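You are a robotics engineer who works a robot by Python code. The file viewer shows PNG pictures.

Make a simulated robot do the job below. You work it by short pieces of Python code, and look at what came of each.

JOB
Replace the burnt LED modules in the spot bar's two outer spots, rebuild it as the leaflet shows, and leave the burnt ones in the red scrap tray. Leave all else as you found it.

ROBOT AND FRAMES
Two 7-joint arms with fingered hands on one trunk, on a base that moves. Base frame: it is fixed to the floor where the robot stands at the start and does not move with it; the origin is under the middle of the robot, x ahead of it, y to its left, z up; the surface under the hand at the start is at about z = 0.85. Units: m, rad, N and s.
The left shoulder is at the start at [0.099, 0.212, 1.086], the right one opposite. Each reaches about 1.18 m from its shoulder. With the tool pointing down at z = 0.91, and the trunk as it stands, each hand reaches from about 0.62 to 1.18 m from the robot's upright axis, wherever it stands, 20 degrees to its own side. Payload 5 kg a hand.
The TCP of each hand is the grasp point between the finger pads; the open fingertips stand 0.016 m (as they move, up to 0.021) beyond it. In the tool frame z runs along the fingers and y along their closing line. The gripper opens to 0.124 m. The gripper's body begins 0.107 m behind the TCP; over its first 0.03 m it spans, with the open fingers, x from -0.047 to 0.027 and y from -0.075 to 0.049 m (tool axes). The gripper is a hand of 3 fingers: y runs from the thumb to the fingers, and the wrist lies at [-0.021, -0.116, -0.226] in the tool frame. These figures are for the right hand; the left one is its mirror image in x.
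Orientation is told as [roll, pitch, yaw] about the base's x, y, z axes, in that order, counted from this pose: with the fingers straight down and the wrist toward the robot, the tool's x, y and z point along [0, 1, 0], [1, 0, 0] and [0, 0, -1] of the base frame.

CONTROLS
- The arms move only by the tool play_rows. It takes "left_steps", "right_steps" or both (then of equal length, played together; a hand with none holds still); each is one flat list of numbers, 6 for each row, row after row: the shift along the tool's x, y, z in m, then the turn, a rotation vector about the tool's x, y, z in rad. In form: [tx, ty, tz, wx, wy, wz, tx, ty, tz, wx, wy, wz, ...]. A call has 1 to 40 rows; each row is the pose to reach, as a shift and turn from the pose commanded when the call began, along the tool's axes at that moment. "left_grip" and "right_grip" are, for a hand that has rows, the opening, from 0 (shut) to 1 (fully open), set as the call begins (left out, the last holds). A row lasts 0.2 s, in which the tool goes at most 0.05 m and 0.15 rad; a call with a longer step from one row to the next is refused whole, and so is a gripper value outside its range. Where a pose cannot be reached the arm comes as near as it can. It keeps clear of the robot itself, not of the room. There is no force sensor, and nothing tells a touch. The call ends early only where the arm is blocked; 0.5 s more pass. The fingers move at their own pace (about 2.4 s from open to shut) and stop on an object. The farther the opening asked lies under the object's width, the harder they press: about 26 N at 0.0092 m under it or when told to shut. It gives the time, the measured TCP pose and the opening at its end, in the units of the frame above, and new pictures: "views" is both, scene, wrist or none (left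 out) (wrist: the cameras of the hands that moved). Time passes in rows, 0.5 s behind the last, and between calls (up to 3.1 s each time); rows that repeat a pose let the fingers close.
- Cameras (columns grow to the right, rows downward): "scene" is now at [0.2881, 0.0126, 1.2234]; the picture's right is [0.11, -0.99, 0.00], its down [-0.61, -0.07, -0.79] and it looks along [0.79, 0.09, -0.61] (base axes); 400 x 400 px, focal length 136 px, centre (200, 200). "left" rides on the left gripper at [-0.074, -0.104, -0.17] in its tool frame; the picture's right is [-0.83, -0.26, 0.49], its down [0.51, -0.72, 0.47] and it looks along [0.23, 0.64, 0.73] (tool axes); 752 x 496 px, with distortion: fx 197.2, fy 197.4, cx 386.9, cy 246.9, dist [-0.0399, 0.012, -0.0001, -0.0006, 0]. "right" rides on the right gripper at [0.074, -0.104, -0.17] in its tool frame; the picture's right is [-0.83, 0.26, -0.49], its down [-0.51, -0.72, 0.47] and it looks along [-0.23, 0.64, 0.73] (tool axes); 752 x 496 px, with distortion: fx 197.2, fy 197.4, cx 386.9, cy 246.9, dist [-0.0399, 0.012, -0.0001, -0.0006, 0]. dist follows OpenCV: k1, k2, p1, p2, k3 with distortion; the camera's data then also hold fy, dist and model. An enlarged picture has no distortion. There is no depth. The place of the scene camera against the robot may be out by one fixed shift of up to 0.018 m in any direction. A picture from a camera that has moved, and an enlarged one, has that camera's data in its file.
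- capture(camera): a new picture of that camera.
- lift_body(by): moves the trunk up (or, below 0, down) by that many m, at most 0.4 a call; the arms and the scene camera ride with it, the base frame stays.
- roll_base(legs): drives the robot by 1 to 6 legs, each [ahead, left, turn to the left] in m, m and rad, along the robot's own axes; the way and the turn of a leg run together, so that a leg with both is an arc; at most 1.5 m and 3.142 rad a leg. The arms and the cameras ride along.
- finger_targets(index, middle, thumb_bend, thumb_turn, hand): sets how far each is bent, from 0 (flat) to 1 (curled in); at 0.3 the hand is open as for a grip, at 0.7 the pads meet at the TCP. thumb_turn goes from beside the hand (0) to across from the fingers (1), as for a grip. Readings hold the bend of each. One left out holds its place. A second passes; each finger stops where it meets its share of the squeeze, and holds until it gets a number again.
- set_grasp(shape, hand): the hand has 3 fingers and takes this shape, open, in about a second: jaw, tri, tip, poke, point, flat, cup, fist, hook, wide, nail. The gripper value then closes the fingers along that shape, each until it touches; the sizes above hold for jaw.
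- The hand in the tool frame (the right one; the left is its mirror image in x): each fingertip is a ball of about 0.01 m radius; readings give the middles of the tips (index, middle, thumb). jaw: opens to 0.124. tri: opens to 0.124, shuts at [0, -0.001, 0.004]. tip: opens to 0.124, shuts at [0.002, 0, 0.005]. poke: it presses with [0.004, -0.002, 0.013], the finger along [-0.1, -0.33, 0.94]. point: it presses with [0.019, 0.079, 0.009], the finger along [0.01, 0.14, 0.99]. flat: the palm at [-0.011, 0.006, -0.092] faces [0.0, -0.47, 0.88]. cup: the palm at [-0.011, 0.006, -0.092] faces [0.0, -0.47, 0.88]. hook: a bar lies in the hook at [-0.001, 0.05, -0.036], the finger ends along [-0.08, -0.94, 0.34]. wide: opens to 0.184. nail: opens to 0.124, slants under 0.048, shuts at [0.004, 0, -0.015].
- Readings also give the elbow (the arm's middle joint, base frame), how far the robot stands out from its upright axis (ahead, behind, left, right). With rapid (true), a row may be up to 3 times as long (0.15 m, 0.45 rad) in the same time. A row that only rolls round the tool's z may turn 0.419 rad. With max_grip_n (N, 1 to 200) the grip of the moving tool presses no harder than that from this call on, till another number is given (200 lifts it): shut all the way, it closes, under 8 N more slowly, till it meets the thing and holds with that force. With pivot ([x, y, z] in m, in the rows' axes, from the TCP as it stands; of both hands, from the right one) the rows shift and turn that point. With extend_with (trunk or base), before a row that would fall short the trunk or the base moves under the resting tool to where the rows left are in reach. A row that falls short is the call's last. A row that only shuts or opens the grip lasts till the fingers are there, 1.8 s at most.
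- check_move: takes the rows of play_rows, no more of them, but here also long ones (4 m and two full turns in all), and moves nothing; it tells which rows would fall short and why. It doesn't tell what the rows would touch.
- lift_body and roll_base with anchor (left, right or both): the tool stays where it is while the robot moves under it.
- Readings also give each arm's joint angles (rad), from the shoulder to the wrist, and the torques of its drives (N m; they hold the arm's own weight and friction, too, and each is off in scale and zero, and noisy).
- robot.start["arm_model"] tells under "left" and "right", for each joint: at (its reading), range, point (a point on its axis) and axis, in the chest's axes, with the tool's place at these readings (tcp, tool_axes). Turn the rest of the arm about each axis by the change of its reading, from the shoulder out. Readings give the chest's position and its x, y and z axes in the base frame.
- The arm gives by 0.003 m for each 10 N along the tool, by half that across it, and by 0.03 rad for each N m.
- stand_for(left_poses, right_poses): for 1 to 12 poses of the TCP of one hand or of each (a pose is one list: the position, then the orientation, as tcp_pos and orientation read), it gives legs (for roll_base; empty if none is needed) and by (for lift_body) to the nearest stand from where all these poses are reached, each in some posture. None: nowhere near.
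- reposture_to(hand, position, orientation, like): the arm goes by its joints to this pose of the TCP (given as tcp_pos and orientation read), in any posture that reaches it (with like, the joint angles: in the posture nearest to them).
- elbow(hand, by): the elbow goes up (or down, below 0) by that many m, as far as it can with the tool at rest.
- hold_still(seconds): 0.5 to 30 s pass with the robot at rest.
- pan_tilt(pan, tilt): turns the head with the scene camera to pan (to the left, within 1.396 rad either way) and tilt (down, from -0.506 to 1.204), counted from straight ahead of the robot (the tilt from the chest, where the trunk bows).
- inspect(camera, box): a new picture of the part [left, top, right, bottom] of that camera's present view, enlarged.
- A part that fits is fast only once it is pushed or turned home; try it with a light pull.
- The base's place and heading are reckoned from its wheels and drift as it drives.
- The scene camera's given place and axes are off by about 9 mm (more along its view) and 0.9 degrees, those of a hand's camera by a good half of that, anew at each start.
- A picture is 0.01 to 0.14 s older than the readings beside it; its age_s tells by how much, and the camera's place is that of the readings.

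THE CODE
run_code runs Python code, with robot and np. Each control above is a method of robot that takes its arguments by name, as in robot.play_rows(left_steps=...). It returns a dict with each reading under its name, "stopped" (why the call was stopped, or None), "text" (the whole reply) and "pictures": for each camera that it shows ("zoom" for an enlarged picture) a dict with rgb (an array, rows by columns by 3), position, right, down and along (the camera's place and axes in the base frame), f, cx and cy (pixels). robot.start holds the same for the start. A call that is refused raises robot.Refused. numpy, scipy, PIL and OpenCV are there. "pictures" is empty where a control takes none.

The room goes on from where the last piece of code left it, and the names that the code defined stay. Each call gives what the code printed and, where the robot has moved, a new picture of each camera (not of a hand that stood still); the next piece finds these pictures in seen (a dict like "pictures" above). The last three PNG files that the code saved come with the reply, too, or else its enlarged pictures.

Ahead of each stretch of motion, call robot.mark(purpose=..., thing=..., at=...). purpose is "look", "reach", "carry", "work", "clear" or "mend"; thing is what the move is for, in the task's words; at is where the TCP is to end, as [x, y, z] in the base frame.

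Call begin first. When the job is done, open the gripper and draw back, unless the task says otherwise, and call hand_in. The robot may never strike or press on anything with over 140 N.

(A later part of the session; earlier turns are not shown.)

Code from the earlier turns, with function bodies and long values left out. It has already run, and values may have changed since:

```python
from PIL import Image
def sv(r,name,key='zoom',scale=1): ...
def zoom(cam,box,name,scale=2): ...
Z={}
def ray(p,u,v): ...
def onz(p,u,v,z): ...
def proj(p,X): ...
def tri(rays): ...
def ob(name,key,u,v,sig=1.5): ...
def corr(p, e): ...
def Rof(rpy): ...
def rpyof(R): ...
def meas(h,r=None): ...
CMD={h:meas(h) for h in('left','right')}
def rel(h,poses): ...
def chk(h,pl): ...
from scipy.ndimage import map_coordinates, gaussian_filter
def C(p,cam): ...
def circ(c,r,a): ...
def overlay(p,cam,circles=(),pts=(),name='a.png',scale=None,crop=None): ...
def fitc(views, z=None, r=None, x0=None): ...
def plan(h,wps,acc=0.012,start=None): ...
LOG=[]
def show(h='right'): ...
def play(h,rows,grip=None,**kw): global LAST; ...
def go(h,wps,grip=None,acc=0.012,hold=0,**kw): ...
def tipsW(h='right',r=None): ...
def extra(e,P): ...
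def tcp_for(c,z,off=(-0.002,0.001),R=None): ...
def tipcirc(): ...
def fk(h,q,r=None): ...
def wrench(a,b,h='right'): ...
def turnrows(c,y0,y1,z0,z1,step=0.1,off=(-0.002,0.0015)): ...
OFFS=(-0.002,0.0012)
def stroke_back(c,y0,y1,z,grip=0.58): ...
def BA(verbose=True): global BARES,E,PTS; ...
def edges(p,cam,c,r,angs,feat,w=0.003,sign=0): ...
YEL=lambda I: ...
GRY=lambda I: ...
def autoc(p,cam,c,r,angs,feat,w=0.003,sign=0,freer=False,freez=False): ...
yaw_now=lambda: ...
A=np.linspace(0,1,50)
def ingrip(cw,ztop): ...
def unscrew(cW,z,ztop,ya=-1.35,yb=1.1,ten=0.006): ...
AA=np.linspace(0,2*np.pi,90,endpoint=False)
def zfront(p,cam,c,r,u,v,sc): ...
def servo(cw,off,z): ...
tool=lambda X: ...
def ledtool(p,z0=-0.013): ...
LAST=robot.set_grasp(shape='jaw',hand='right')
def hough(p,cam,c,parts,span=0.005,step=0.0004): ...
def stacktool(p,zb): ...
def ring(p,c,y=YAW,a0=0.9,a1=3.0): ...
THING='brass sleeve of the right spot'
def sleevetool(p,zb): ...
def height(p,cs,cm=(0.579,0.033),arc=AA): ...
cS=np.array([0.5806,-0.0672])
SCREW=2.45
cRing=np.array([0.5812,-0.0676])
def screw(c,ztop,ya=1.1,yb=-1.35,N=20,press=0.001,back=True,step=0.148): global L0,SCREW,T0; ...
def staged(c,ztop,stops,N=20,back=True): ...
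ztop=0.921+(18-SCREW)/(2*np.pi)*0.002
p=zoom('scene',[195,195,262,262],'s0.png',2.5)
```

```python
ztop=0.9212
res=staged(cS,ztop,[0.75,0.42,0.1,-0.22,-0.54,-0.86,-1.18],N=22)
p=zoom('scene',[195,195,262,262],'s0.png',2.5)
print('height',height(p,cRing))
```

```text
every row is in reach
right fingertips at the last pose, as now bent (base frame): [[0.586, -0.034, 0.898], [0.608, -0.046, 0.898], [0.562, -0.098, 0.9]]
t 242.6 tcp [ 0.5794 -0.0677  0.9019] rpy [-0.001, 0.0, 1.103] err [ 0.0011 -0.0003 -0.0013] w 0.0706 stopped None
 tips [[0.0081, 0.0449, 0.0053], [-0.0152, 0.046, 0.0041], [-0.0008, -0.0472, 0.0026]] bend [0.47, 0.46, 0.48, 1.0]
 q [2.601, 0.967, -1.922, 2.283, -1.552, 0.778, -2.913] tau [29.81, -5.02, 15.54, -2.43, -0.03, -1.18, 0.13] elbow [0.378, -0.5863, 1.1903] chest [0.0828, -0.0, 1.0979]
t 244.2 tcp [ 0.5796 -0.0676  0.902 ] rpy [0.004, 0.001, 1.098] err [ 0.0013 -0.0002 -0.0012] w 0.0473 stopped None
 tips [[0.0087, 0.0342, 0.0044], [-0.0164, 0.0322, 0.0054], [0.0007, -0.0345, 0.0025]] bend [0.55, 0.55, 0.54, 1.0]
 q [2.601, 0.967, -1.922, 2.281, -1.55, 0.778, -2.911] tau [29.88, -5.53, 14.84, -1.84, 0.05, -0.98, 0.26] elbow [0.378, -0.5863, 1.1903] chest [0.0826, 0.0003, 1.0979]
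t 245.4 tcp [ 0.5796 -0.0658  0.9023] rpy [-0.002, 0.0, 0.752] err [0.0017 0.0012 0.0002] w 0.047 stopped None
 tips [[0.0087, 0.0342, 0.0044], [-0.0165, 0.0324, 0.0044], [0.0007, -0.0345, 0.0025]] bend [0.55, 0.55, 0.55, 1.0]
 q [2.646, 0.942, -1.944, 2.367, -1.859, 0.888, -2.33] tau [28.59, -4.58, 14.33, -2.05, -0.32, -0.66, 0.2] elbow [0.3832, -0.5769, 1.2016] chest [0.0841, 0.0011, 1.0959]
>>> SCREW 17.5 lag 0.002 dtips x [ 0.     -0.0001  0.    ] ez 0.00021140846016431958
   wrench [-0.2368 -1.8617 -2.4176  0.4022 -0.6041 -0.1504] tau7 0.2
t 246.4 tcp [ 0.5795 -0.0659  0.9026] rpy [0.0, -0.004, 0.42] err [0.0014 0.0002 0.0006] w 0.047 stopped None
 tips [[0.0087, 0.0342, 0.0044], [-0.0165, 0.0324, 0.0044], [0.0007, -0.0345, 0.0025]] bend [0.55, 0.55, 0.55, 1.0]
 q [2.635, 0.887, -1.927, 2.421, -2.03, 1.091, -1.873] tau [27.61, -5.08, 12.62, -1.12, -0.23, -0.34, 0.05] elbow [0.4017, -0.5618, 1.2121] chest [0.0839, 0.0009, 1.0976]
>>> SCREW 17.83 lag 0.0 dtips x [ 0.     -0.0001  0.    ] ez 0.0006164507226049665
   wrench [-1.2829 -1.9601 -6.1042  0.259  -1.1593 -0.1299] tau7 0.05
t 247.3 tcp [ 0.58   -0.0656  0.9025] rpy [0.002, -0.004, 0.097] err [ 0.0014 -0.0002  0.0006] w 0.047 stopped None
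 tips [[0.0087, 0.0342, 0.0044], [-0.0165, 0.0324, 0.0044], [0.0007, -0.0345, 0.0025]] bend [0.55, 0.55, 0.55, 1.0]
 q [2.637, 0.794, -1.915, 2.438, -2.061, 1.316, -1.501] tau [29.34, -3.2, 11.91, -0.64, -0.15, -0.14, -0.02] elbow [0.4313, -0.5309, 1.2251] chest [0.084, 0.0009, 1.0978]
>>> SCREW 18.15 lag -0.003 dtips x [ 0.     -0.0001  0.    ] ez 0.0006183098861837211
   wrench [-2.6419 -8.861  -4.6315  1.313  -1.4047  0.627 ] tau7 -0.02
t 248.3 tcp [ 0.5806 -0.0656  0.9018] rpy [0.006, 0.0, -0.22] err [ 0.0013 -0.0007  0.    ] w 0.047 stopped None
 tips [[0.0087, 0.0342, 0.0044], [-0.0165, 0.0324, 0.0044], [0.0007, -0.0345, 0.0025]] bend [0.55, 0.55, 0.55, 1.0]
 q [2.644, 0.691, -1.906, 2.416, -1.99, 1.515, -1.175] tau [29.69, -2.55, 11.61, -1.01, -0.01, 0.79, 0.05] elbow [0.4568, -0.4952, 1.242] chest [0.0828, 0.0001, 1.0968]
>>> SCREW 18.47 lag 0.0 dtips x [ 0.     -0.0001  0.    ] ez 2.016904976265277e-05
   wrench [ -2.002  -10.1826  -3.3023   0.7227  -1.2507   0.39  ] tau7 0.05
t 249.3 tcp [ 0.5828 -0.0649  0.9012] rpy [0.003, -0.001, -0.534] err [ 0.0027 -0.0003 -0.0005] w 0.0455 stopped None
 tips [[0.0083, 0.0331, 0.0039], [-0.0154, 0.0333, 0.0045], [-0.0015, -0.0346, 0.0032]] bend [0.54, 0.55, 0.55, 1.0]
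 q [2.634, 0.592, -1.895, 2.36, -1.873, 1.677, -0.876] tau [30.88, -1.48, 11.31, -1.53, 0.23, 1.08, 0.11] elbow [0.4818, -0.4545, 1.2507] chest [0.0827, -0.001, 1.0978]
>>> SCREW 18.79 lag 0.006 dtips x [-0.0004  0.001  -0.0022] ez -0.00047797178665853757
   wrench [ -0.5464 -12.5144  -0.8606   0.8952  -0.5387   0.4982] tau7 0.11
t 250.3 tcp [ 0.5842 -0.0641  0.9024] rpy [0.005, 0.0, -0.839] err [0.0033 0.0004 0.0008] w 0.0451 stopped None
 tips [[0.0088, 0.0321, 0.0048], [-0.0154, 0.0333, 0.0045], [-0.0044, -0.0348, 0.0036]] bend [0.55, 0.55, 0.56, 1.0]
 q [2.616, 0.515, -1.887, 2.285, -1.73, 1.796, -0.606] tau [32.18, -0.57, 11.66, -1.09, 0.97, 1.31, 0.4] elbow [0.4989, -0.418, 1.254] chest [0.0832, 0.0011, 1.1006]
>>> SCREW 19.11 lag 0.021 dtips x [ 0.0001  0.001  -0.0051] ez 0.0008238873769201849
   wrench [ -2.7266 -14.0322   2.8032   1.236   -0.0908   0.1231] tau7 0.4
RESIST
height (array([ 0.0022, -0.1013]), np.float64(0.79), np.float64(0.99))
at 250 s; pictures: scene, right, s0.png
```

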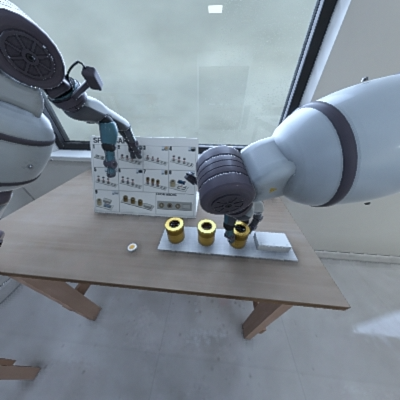

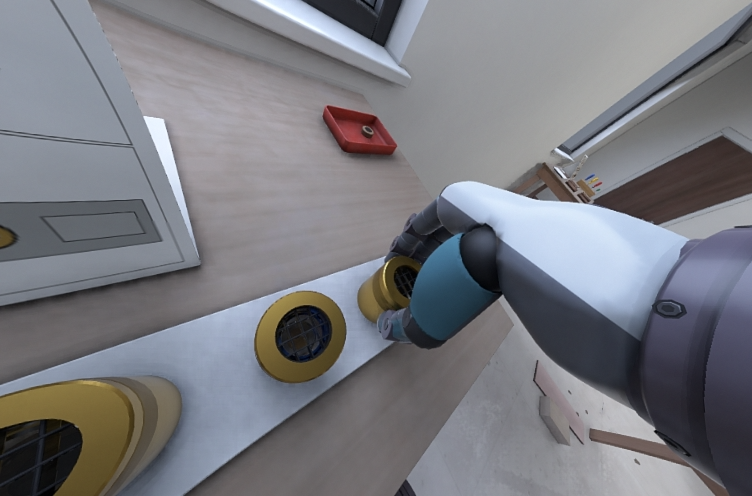

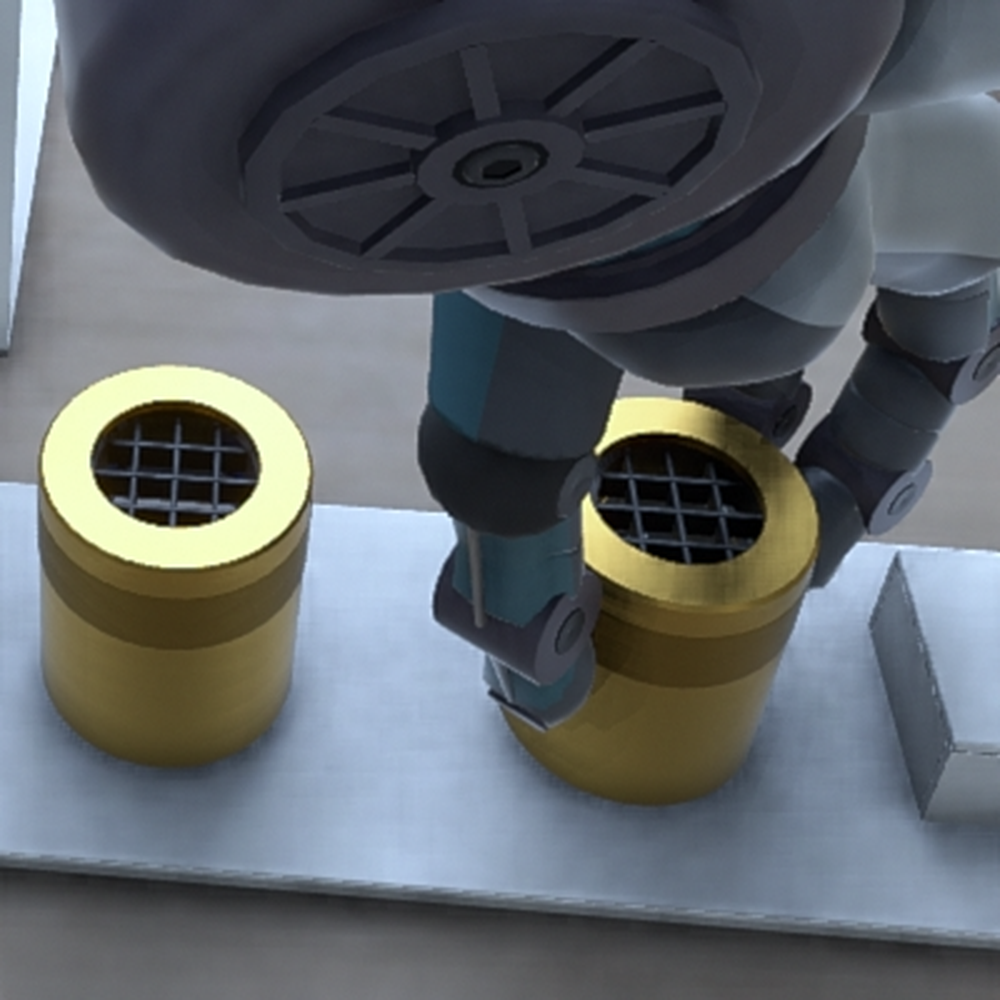

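```python
pa=zoom('right',[345,245,435,335],'a.png',1.6)
sa=robot.inspect(camera='scene',box=[150,190,310,290])['pictures']['zoom']
lag,dt=screw(cS,ztop,yb=-0.98,N=22,back=False,step=0.06)
print('tau7',LAST['right_joint torques'][6], wrench(LOG[-2],LOG[-1]))
pb=zoom('right',[345,245,435,335],'b.png',1.6)
sb=zoom('scene',[150,190,310,290],'c.png',2.5)
def bar(p):
    a,s1=hough(p,'scene',(0.5765,0.134),[(0.9205,0.0172,AA,GRY,1)],span=0.006)
    b,s2=hough(p,'scene',(0.579,0.033),[(0.9205,0.0172,AA[(AA>3.0)|(AA<0.4)],GRY,1)],span=0.006)
    return a,b,a-b,s1,s2
print(bar(sa));print(bar(sb))
```

```text
t 251.2 tcp [ 0.5846 -0.0647  0.901 ] rpy [0.005, -0.004, -0.958] err [ 0.0033 -0.0001 -0.0005] w 0.0448 stopped None
 tips [[0.0092, 0.0309, 0.0051], [-0.0145, 0.0333, 0.0053], [-0.0002, -0.0342, 0.0031]] bend [0.56, 0.54, 0.57, 1.0]
 q [2.606, 0.492, -1.881, 2.25, -1.67, 1.836, -0.506] tau [31.86, -0.53, 11.57, 0.77, 2.28, 1.47, 0.25] elbow [0.509, -0.407, 1.2511] chest [0.0836, 0.0011, 1.1006]
>>> SCREW 19.23 lag 0.022 dtips x [ 0.0005  0.0019 -0.0009] ez -0.000537915436737646
tau7 0.25 [-5.052  -1.3344  1.4233  0.2083  0.1457 -0.0911]
(array([0.5777, 0.1347]), array([0.5801, 0.0339]), array([-0.0024,  0.1008]), np.float64(0.8306121632608082), np.float64(0.8357918988785518))
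(array([0.5777, 0.1348]), array([0.5799, 0.0337]), array([-0.0022,  0.1011]), np.float64(0.8274132542097714), np.float64(0.8384770047158464))
at 251 s; pictures: scene, right, a.png, b.png, c.png
```

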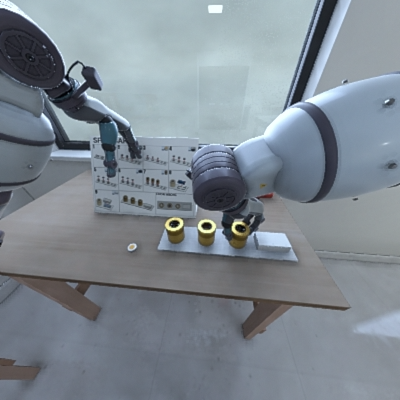

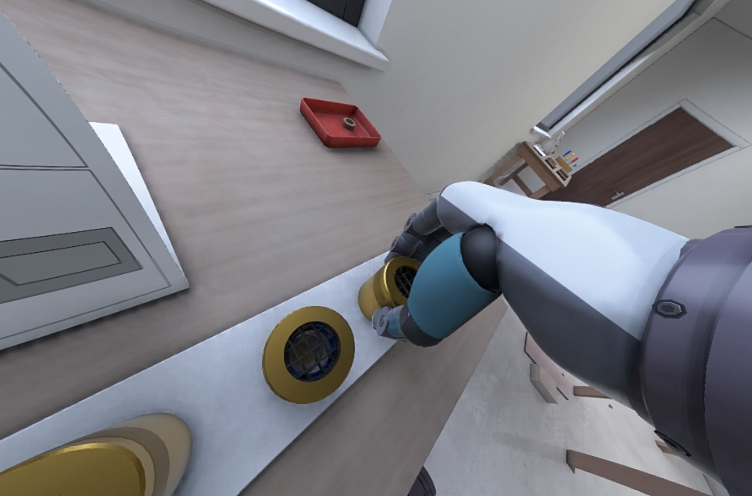

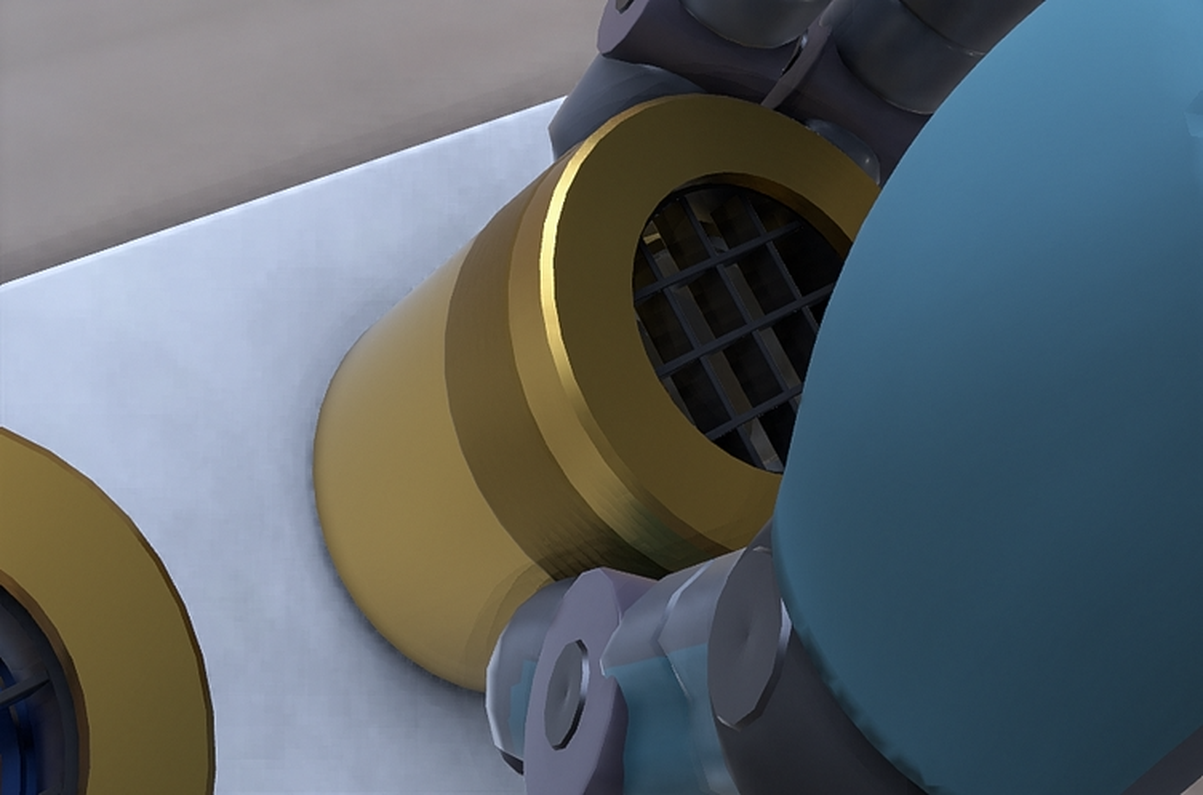

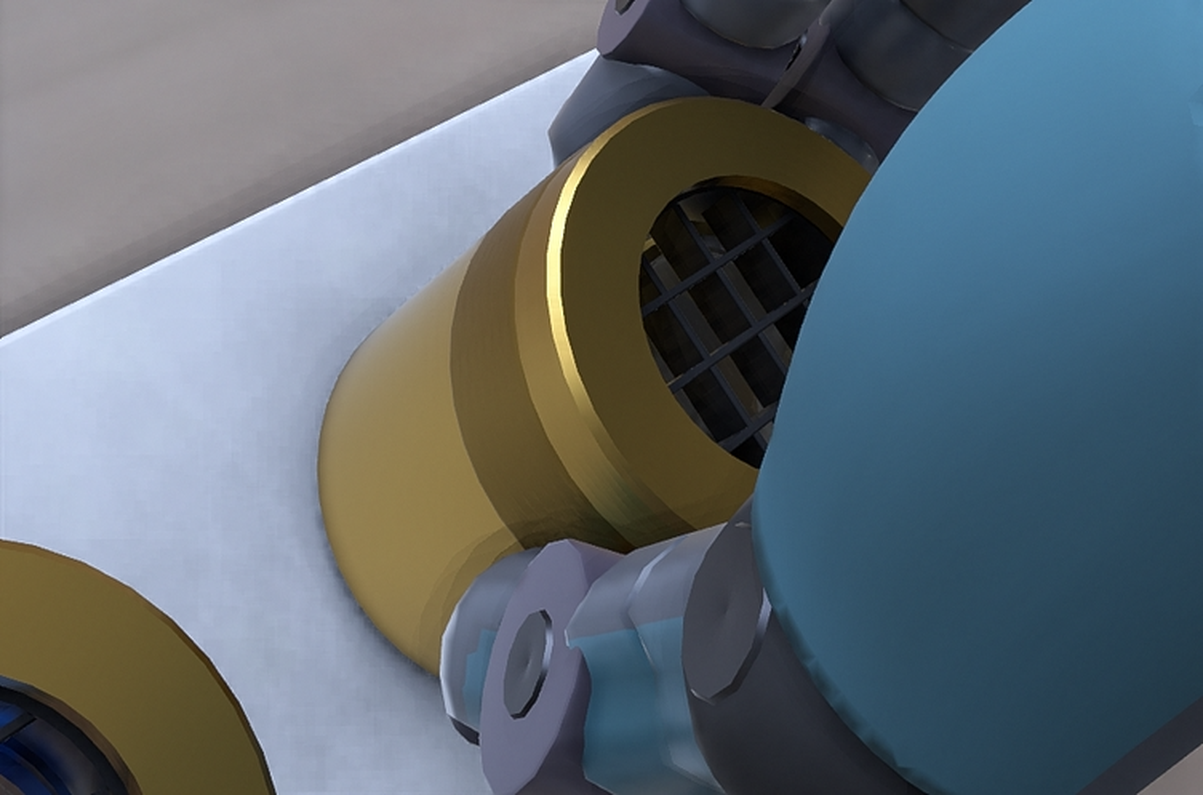

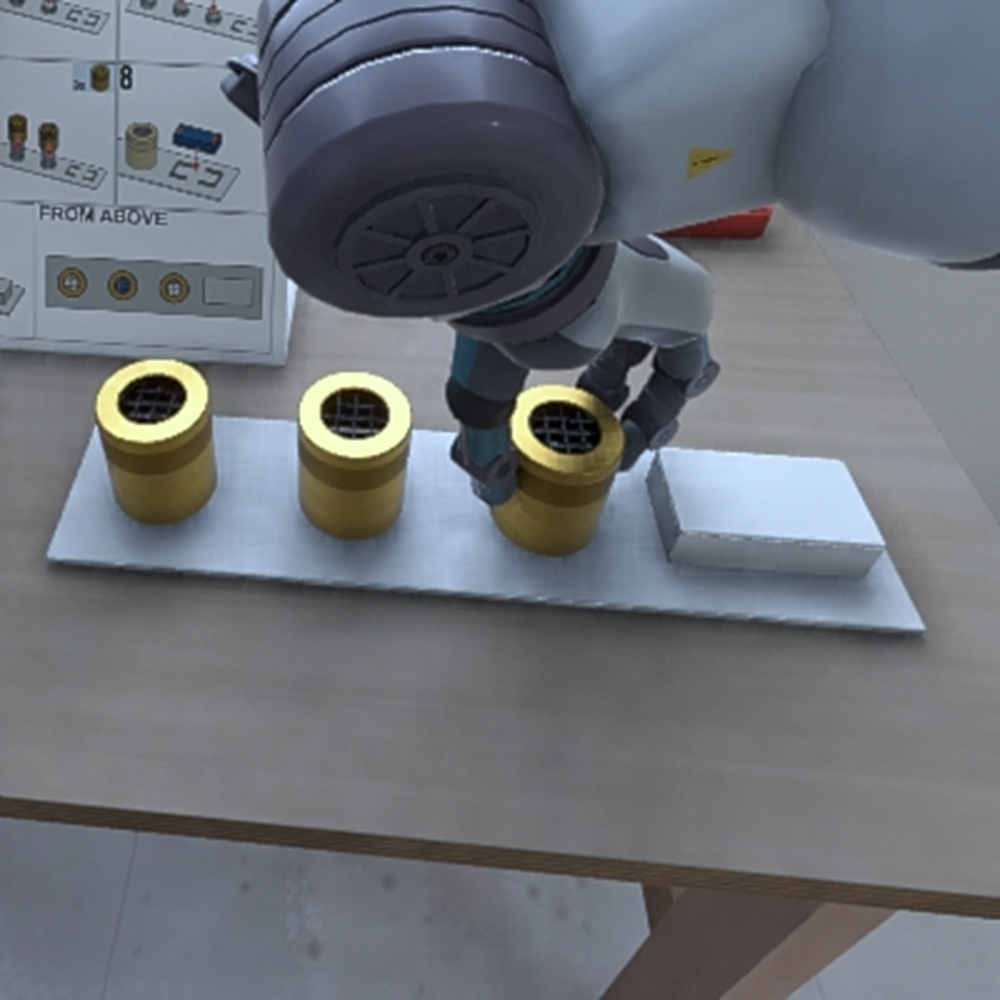

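```python
def unwrap(p,c,ztop,a0,a1,cam='right'):
    q=C(p,cam); ang=np.linspace(a0,a1,900); rowsI=[]
    prof=[(r,ztop) for r in np.linspace(0.0160,0.0268,60)]+[(0.028,z) for z in np.linspace(ztop-0.0005,ztop-0.04,160)]
    for r,z in prof:
        uv=proj(q,circ([c[0],c[1],z],r,ang))
        rowsI.append(np.stack([map_coordinates(p['rgb'][...,k].astype(float),[uv[:,1]-.5,uv[:,0]-.5],order=1,mode='nearest') for k in range(3)],-1))
    return np.array(rowsI)
outs=[]
for p,y in ((pa,-0.84),(pb,-0.96)):
    c,r,res,n=autoc(p,'right',[0.5815,-0.067,0.921],0.0172,y+0.7+A*2.4,YEL,0.004,1); print(c,res)
    U=unwrap(p,c,0.921,-0.5,2.4); g=U.mean(2); hp=g-gaussian_filter(g,(1,12))
    outs+= [U, np.repeat(np.clip(128+hp*25,0,255)[...,None],3,2)]
Image.fromarray(np.vstack([outs[0],outs[2],outs[1],outs[3]]).astype(np.uint8)).save('a.png')
```

```text
[ 0.5802 -0.0683  0.921 ] 8.672728763691254e-05
[ 0.5799 -0.0687  0.921 ] 7.682980975558945e-05
at 251 s; pictures: a.png
```

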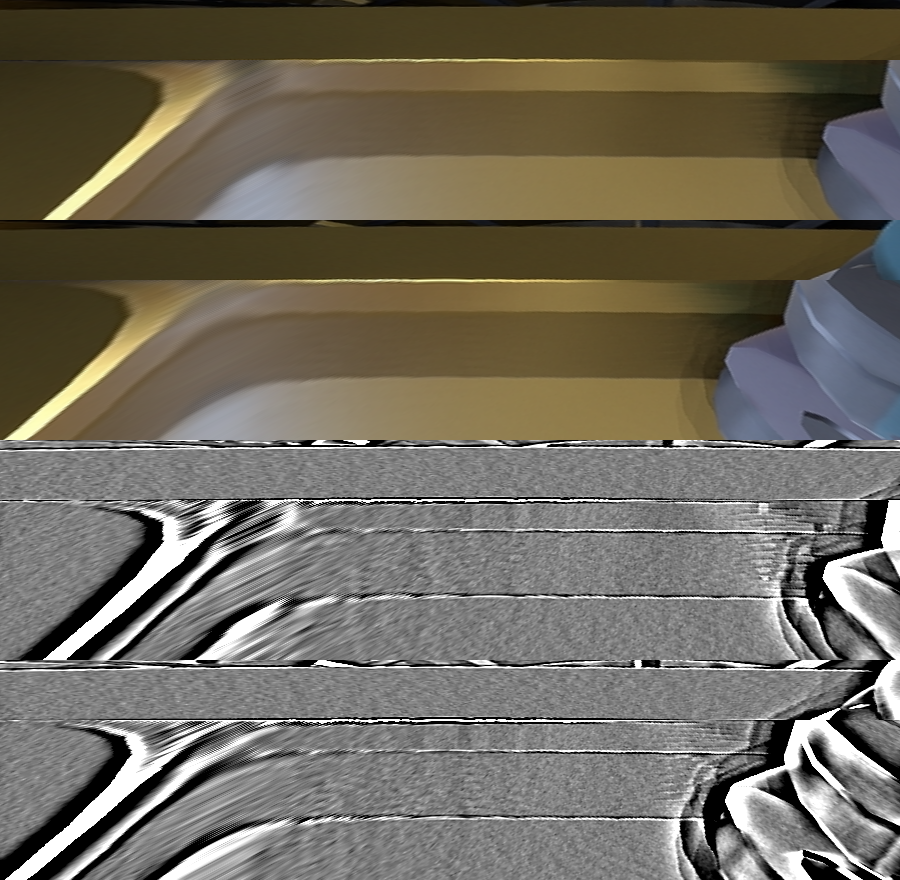

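```python
def facet(p,c,ztop,a0,a1,Ns=(20,24,28,32,36,40,48)):
    q=C(p,'right'); ang=np.linspace(a0,a1,400); G=gaussian_filter(p['rgb'].astype(float).mean(2),0.8); out={}
    for name,(zc,w) in {'lo':(ztop-0.0245,0.002),'up':(ztop-0.0085,0.002)}.items():
        zs=np.linspace(zc+w,zc-w,81); M=[]
        for z in zs:
            uv=proj(q,circ([c[0],c[1],z],0.028,ang)); M.append(map_coordinates(G,[uv[:,1]-.5,uv[:,0]-.5],order=1))
        D=np.abs(np.diff(np.array(M),axis=0))**4; e=(D*np.arange(80)[:,None]).sum(0)/D.sum(0)
        e-=np.polyval(np.polyfit(ang,e,3),ang); wn=np.hanning(400)
        out[name]={N:(round(abs(s),2),round(np.angle(s)/N,3)) for N in Ns for s in [(e*wn*np.exp(1j*N*ang)).sum()/100]}
    return out
for p,c in ((pa,(0.5802,-0.0683)),(pb,(0.5799,-0.0687))):
    o=facet(p,c,0.921,0.6,1.7)
    for k in o: print(k,{n:(float(a),float(b)) for n,(a,b) in o[k].items()})
```

```text
lo {20: (0.33, -0.024), 24: (0.18, -0.109), 28: (0.08, 0.073), 32: (0.49, 0.002), 36: (1.21, -0.052), 40: (1.43, 0.065), 48: (0.24, -0.015)}
up {20: (0.17, -0.099), 24: (0.29, 0.101), 28: (0.29, 0.02), 32: (0.46, -0.015), 36: (1.06, -0.056), 40: (1.26, 0.063), 48: (0.12, -0.039)}
lo {20: (0.07, 0.145), 24: (0.12, -0.016), 28: (0.19, -0.102), 32: (0.47, 0.013), 36: (1.07, -0.047), 40: (1.2, 0.067), 48: (0.08, -0.035)}
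up {20: (0.21, -0.128), 24: (0.25, 0.054), 28: (0.21, -0.034), 32: (0.23, 0.002), 36: (0.94, -0.047), 40: (1.19, 0.07), 48: (0.14, -0.012)}
at 251 s; pictures: none, as the robot has not moved
```

```python
robot.mark(purpose='work',thing=THING,at=list(CMD['right'][0]))
z0=CMD['right'][0][2]
rows=[CMD['right']]*2+turnrows(cS,-0.98,-1.14,z0,z0,0.055,(-0.002,0.0018))
play('right',rows,grip=0.0,max_grip_n=200)
pc=zoom('right',[345,245,435,335],'a.png',1.6)
c,r,res,n=autoc(pc,'right',[0.5815,-0.067,0.921],0.0172,-1.12+0.7+A*2.4,YEL,0.004,1); print(c,res)
o=facet(pc,c,0.921,0.5,1.5,(40,)); print(o, 'lag',LAST['right_orientation'][2]+1.14)
sc=robot.inspect(camera='scene',box=[150,190,310,290])['pictures']['zoom']; print(bar(sc))
```

```text
t 252.6 tcp [ 0.5845 -0.0647  0.9008] rpy [0.001, -0.005, -1.107] err [ 0.0028  0.     -0.0007] w 0.0435 stopped None
 tips [[0.0095, 0.029, 0.0049], [-0.0134, 0.0334, 0.0047], [-0.0026, -0.0336, 0.0026]] bend [0.57, 0.54, 0.59, 1.0]
 q [2.655, 0.445, -1.936, 2.203, -1.564, 1.819, -0.384] tau [32.79, 1.48, 10.66, -0.19, 2.23, 1.87, 0.58] elbow [0.505, -0.3869, 1.2724] chest [0.0831, 0.0013, 1.1008]
[ 0.577  -0.0693  0.921 ] 9.454376038214168e-05
{'lo': {40: (np.float64(1.17), np.float64(0.061))}, 'up': {40: (np.float64(1.22), np.float64(0.054))}} lag 0.03299999999999992
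(array([0.5775, 0.1342]), array([0.5783, 0.0334]), array([-0.0008,  0.1008]), np.float64(0.8272121551000113), np.float64(0.8412574960174926))
at 253 s; pictures: scene, right, a.png
```

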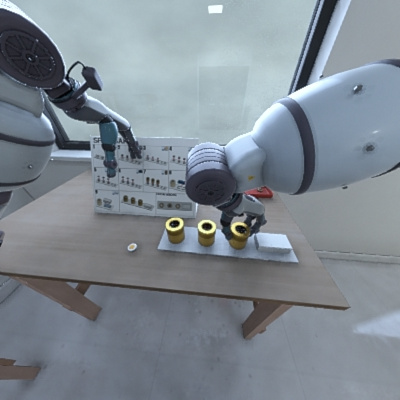

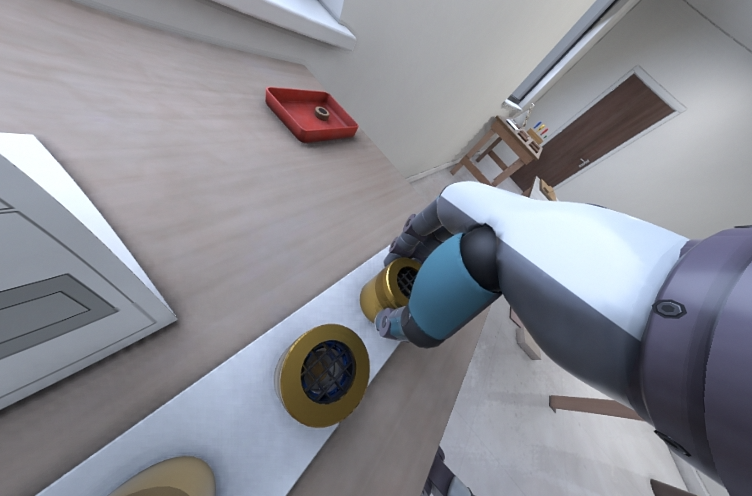

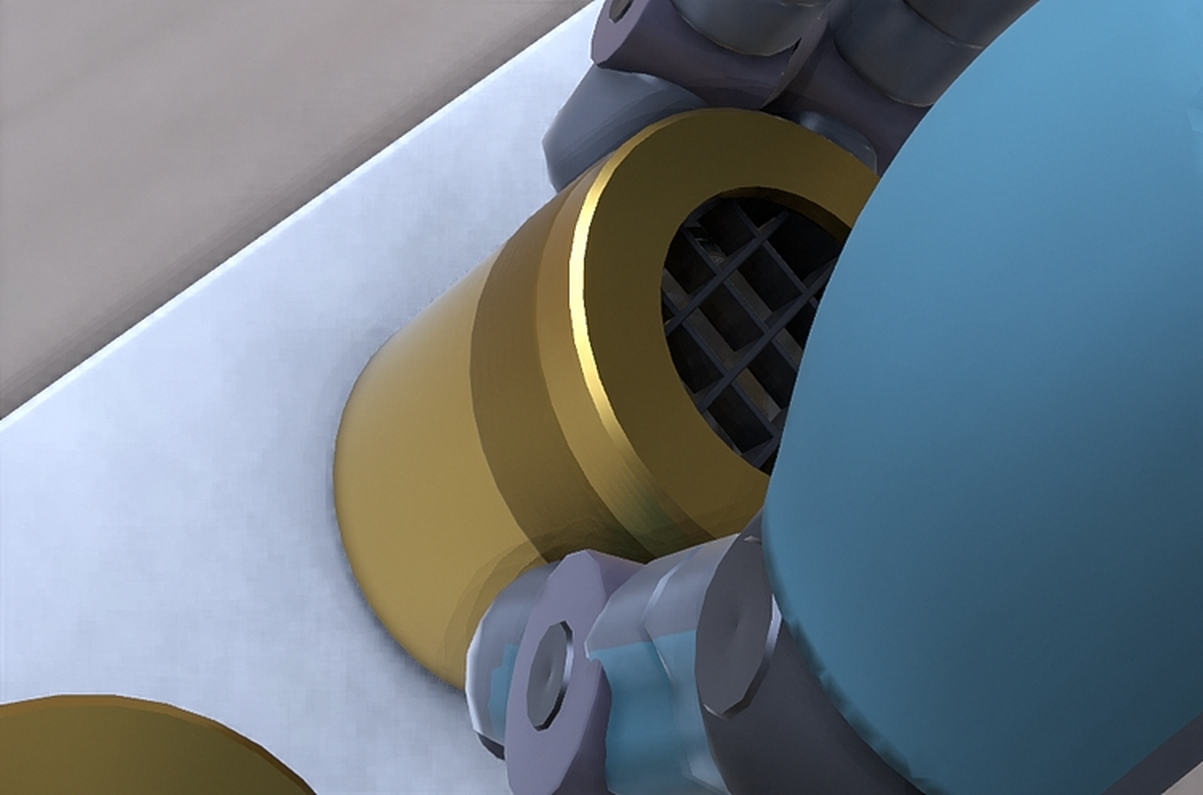

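```python
cS2=np.array([0.5795,-0.0672])
robot.mark(purpose='work',thing=THING,at=list(tcp_for(cS,z0+0.004,(-0.002,0.0018),Rof([0,0,-1.05]))))
play('right',turnrows(cS,-1.14,-1.05,z0,z0+0.004,0.04,(-0.002,0.0018)))
print('ez',meas('right')[0][2]-CMD['right'][0][2])
s=zoom('scene',[150,190,310,290],'c.png',2.5); print(bar(s))
print(height(robot.inspect(camera='scene',box=[195,195,262,262])['pictures']['zoom'],(0.579,-0.0676)))
cL=np.array([0.5765,0.134])
def poses(c,z,ys): return [list(tcp_for(c,z,OFFS,Rof([0,0,y])))+[y] for y in ys]
print(chk('right',[[0.58,-0.067,0.97,-1.05],[0.577,0.134,0.97,-0.8]]+poses(cL,0.903,[-0.8,-0.4,0,0.4,0.8,1.1,1.3,1.5])))
print(chk('right',[[0.58,-0.067,0.97,-1.05],[0.577,0.134,0.97,-0.8]]+poses(cL,0.903,[-0.8,-1.0,-1.2,-1.4])))
print(chk('left',[[0.66,0.40,1.11,0.1],[0.63,0.52,1.15,0.3]]))
sv(robot.capture(camera='left'),'a.png',scale=1.5) if False else None
r=robot.capture(camera='left'); Image.fromarray(r['pictures']['left']['rgb'].astype(np.uint8)).save('a.png')
```

```text
t 253.5 tcp [ 0.5837 -0.0647  0.9026] rpy [-0.001, -0.003, -1.026] err [ 0.0023 -0.0001 -0.0029] w 0.0429 stopped None
 tips [[0.0086, 0.0306, 0.0051], [-0.0149, 0.0329, 0.0044], [0.0023, -0.0341, 0.004]] bend [0.57, 0.55, 0.57, 0.99]
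 q [2.658, 0.463, -1.934, 2.231, -1.607, 1.801, -0.449] tau [36.95, 0.37, 14.79, -2.57, 0.48, 2.31, 0.67] elbow [0.5007, -0.3949, 1.2752] chest [0.0834, 0.0011, 1.1007]
ez -0.0029379154367377147
(array([0.5775, 0.1344]), array([0.5782, 0.0333]), array([-0.0007,  0.1011]), np.float64(0.8283395344739799), np.float64(0.8428138133574457))
(array([ 0.0008, -0.1012]), np.float64(0.89), np.float64(0.99))
right hand would fall short: row 10 (row 10: joint 7 at its end (1 is at the shoulder); short by 0.0 m and 0.07 rad; another posture of the arm reaches the last pose; with extend_with the robot looks for a place from which the rows are in reach)
right fingertips at the last pose, as now bent (base frame): [[0.568, 0.163, 0.897], [0.592, 0.165, 0.897], [0.57, 0.099, 0.9]]
every row is in reach
right fingertips at the last pose, as now bent (base frame): [[0.593, 0.107, 0.897], [0.569, 0.1, 0.898], [0.575, 0.169, 0.899]]
every row is in reach
left fingertips at the last pose, as now bent (base frame): [[0.7, 0.533, 1.146], [0.693, 0.557, 1.145], [0.561, 0.499, 1.148]]
at 254 s; pictures: scene, right, c.png, a.png
```

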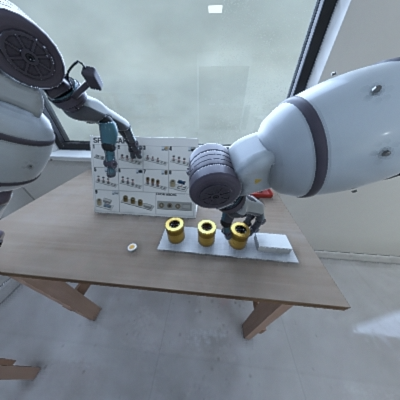

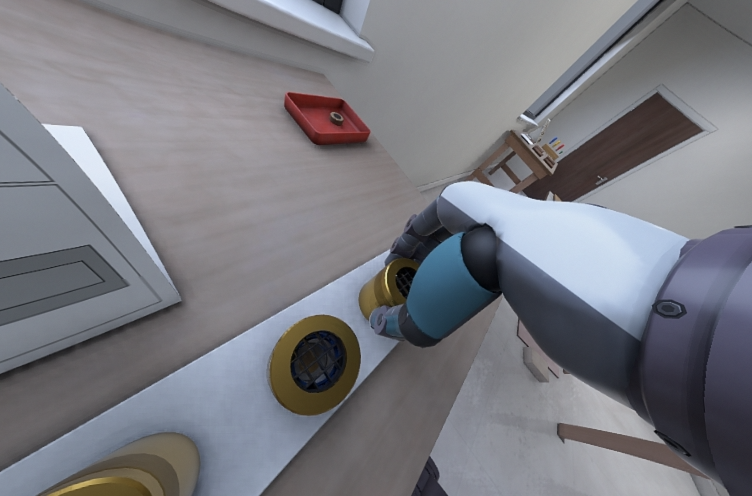

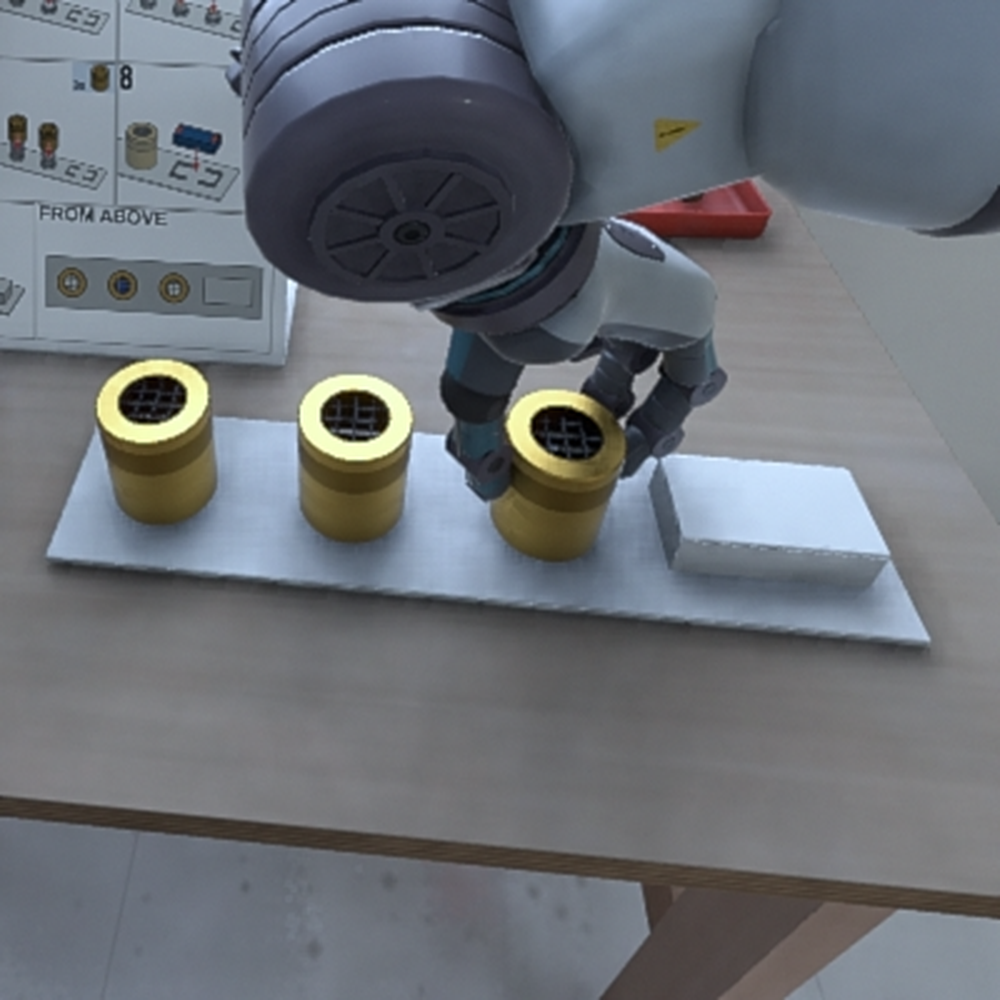

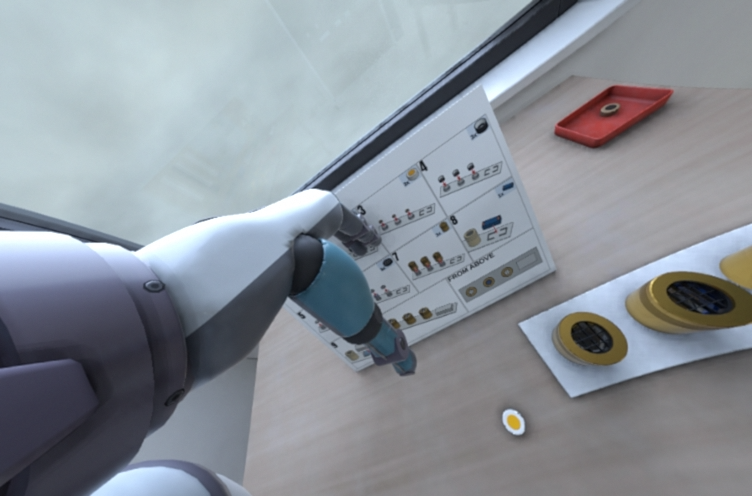

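```python
pl=zoom('left',[480,290,660,450],'a.png',1.6)
a,s1=hough(pl,'left',(0.5765,0.134),[(0.9210,0.0172,AA,YEL,1)],span=0.006); print('left cam sleeve',a,s1)
c,r,res,n=autoc(pl,'left',[0.521,0.264,0.8605],0.008,AA,YEL,0.003,-1); print('LED A left cam',c,res)
ps=zoom('scene',[120,200,200,260],'b.png',2.5)
b,s2=hough(ps,'scene',(0.5765,0.134),[(0.9210,0.0172,AA,GRY,1)],span=0.006); print('scene sleeve',b,s2)
c2,r,res,n=autoc(ps,'scene',[0.521,0.264,0.8605],0.008,AA,YEL,0.003,-1); print('LED A scene',c2,res)
Z['L_left0']=pl; Z['L_scene0']=ps
print(chk('left',[[0.665,0.40,1.10,0.0],[0.65,0.50,1.12,0.0]]))
```

```text
left cam sleeve [0.577  0.1341] 0.7560464411470404
LED A left cam [0.5223 0.2636 0.8605] 0.00021222843300156002
scene sleeve [0.577  0.1342] 0.9831259011572259
LED A scene [0.5209 0.2631 0.8605] 0.0002496737631048577
every row is in reach
left fingertips at the last pose, as now bent (base frame): [[0.721, 0.491, 1.116], [0.721, 0.516, 1.115], [0.578, 0.5, 1.118]]
at 254 s; pictures: scene, a.png, b.png
```

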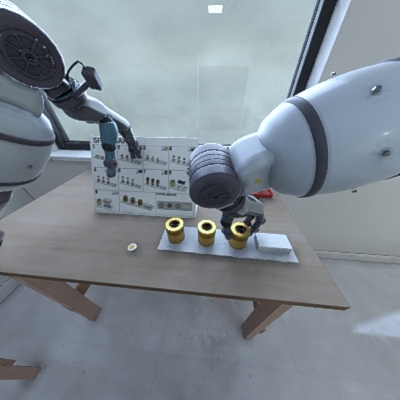

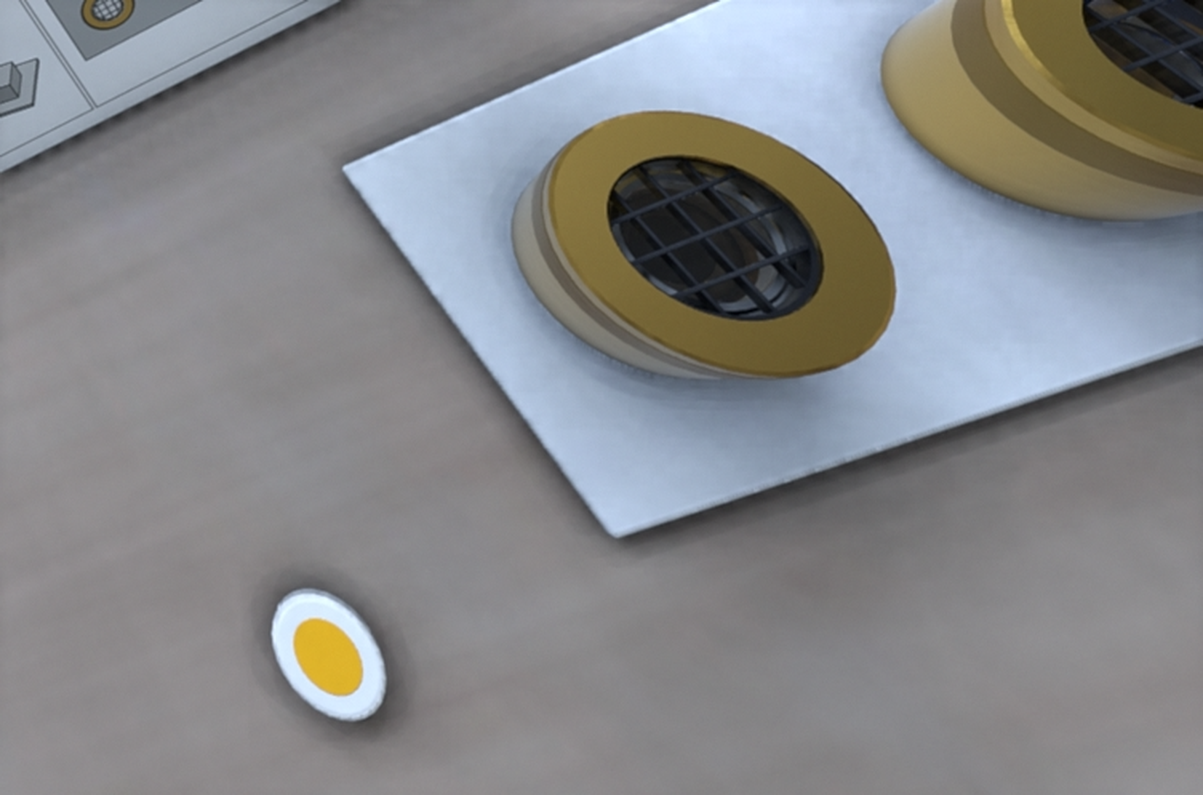

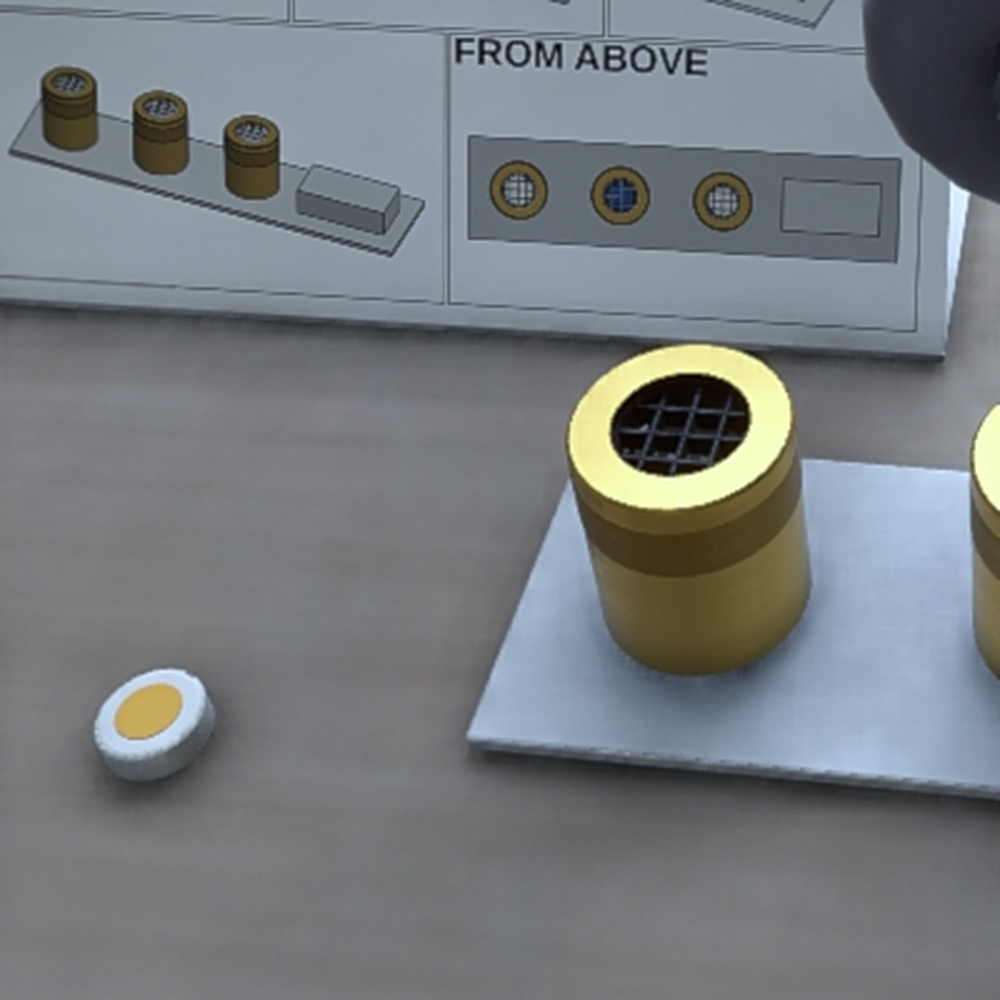

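```python
def play2(rr,rl,grip=None,**kw):
    global LAST
    n=max(len(rr),len(rl)); rr=rr+[rr[-1]]*(n-len(rr)); rl=rl+[rl[-1]]*(n-len(rl)); assert n<=40
    a=dict(right_steps=rel('right',rr),left_steps=rel('left',rl))
    t=robot.check_move(**a)['text']; print(t)
    assert 'short' not in t
    if grip is not None: a['right_grip']=float(grip)
    LAST=robot.play_rows(**a,**kw); LOG.append({k:v for k,v in LAST.items() if k!='pictures'})
    for h,r in (('right',rr),('left',rl)): CMD[h]=r[-1] if not LAST['stopped'] else meas(h); show(h)
cL=np.array([0.577,0.1342]); cS=cL-[0.0009,-0.0004]
YA=-1.05
robot.mark(purpose='clear',thing=THING,at=[0.58,-0.065,0.96])
pr=CMD['right'][0]
play('right',[CMD['right']]*2+plan('right',[(pr+[-0.001,0,0.03],-1.05,0.015)]),grip=0.6) if False else None
THING='brass sleeve of the left spot'
robot.mark(purpose='reach',thing=THING,at=list(tcp_for(cS,0.903,OFFS,Rof([0,0,YA]))))
h=tcp_for(cS,0.945,OFFS,Rof([0,0,YA]))
rr=[CMD['right']]*3+plan('right',[([pr[0]-0.001,pr[1],0.968],YA,0.02,0.02),([h[0],h[1],0.968],YA,0.035,0.02),(h,YA,0.015)])
rl=plan('left',[([0.65,0.50,1.12],0.0,0.03)])
print(len(rr),len(rl))
play2(rr,rl,grip=0.58,max_grip_n=200)
p=zoom('right',[300,225,460,385],'a.png',1.6)
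c,r,res,n=autoc(p,'right',[cL[0],cL[1],0.921],0.0172,YA+0.7+A*2.6,YEL,0.004,1); print(c,res, meas('right')[1].T@(c-meas('right')[0]))
ps=zoom('scene',[150,190,230,270],'b.png',2.5)
```

```text
16 10
every row is in reach
left fingertips at the last pose, as now bent (base frame): [[0.721, 0.491, 1.116], [0.721, 0.516, 1.115], [0.578, 0.5, 1.118]]
right fingertips at the last pose, as now bent (base frame): [[0.6, 0.115, 0.939], [0.581, 0.1, 0.94], [0.562, 0.167, 0.942]]
t 257.2 tcp [0.5778 0.1361 0.9447] rpy [0.001, 0.003, -1.05] err [ 0.0006 -0.0005 -0.0003] w 0.072 stopped None
 tips [[0.0085, 0.045, 0.0056], [-0.0145, 0.0444, 0.0046], [0.0, -0.0469, 0.0035]] bend [0.47, 0.47, 0.47, 0.99]
 q [2.669, 0.044, -1.805, 1.881, -1.4, 1.852, -0.37] tau [35.84, 8.16, 13.81, -4.94, -0.66, 1.1, 0.23] elbow [0.5292, -0.1991, 1.2982] chest [0.0833, -0.0006, 1.1012]
t 257.2 tcp [0.6504 0.5002 1.1208] rpy [0.001, 0.0, 0.0] err [0.0004 0.0002 0.0008] w 0.1233 stopped None
 tips [[-0.0094, 0.0701, 0.0046], [0.0159, 0.0711, 0.0044], [0.0003, -0.0726, 0.0017]] bend [0.3, 0.3, 0.3, 0.97]
 q [1.777, 1.34, -0.475, 1.902, 1.391, -1.672, 0.431] tau [14.76, 16.66, 20.14, 1.47, 0.09, 1.24, 0.07] elbow [0.2269, 0.6729, 1.0676] chest [0.0833, -0.0006, 1.1012]
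[0.5735 0.131  0.921 ] 0.00014503859587377751 [-0.0063  0.0024  0.0237]
at 257 s; pictures: scene, right, left, a.png, b.png
```

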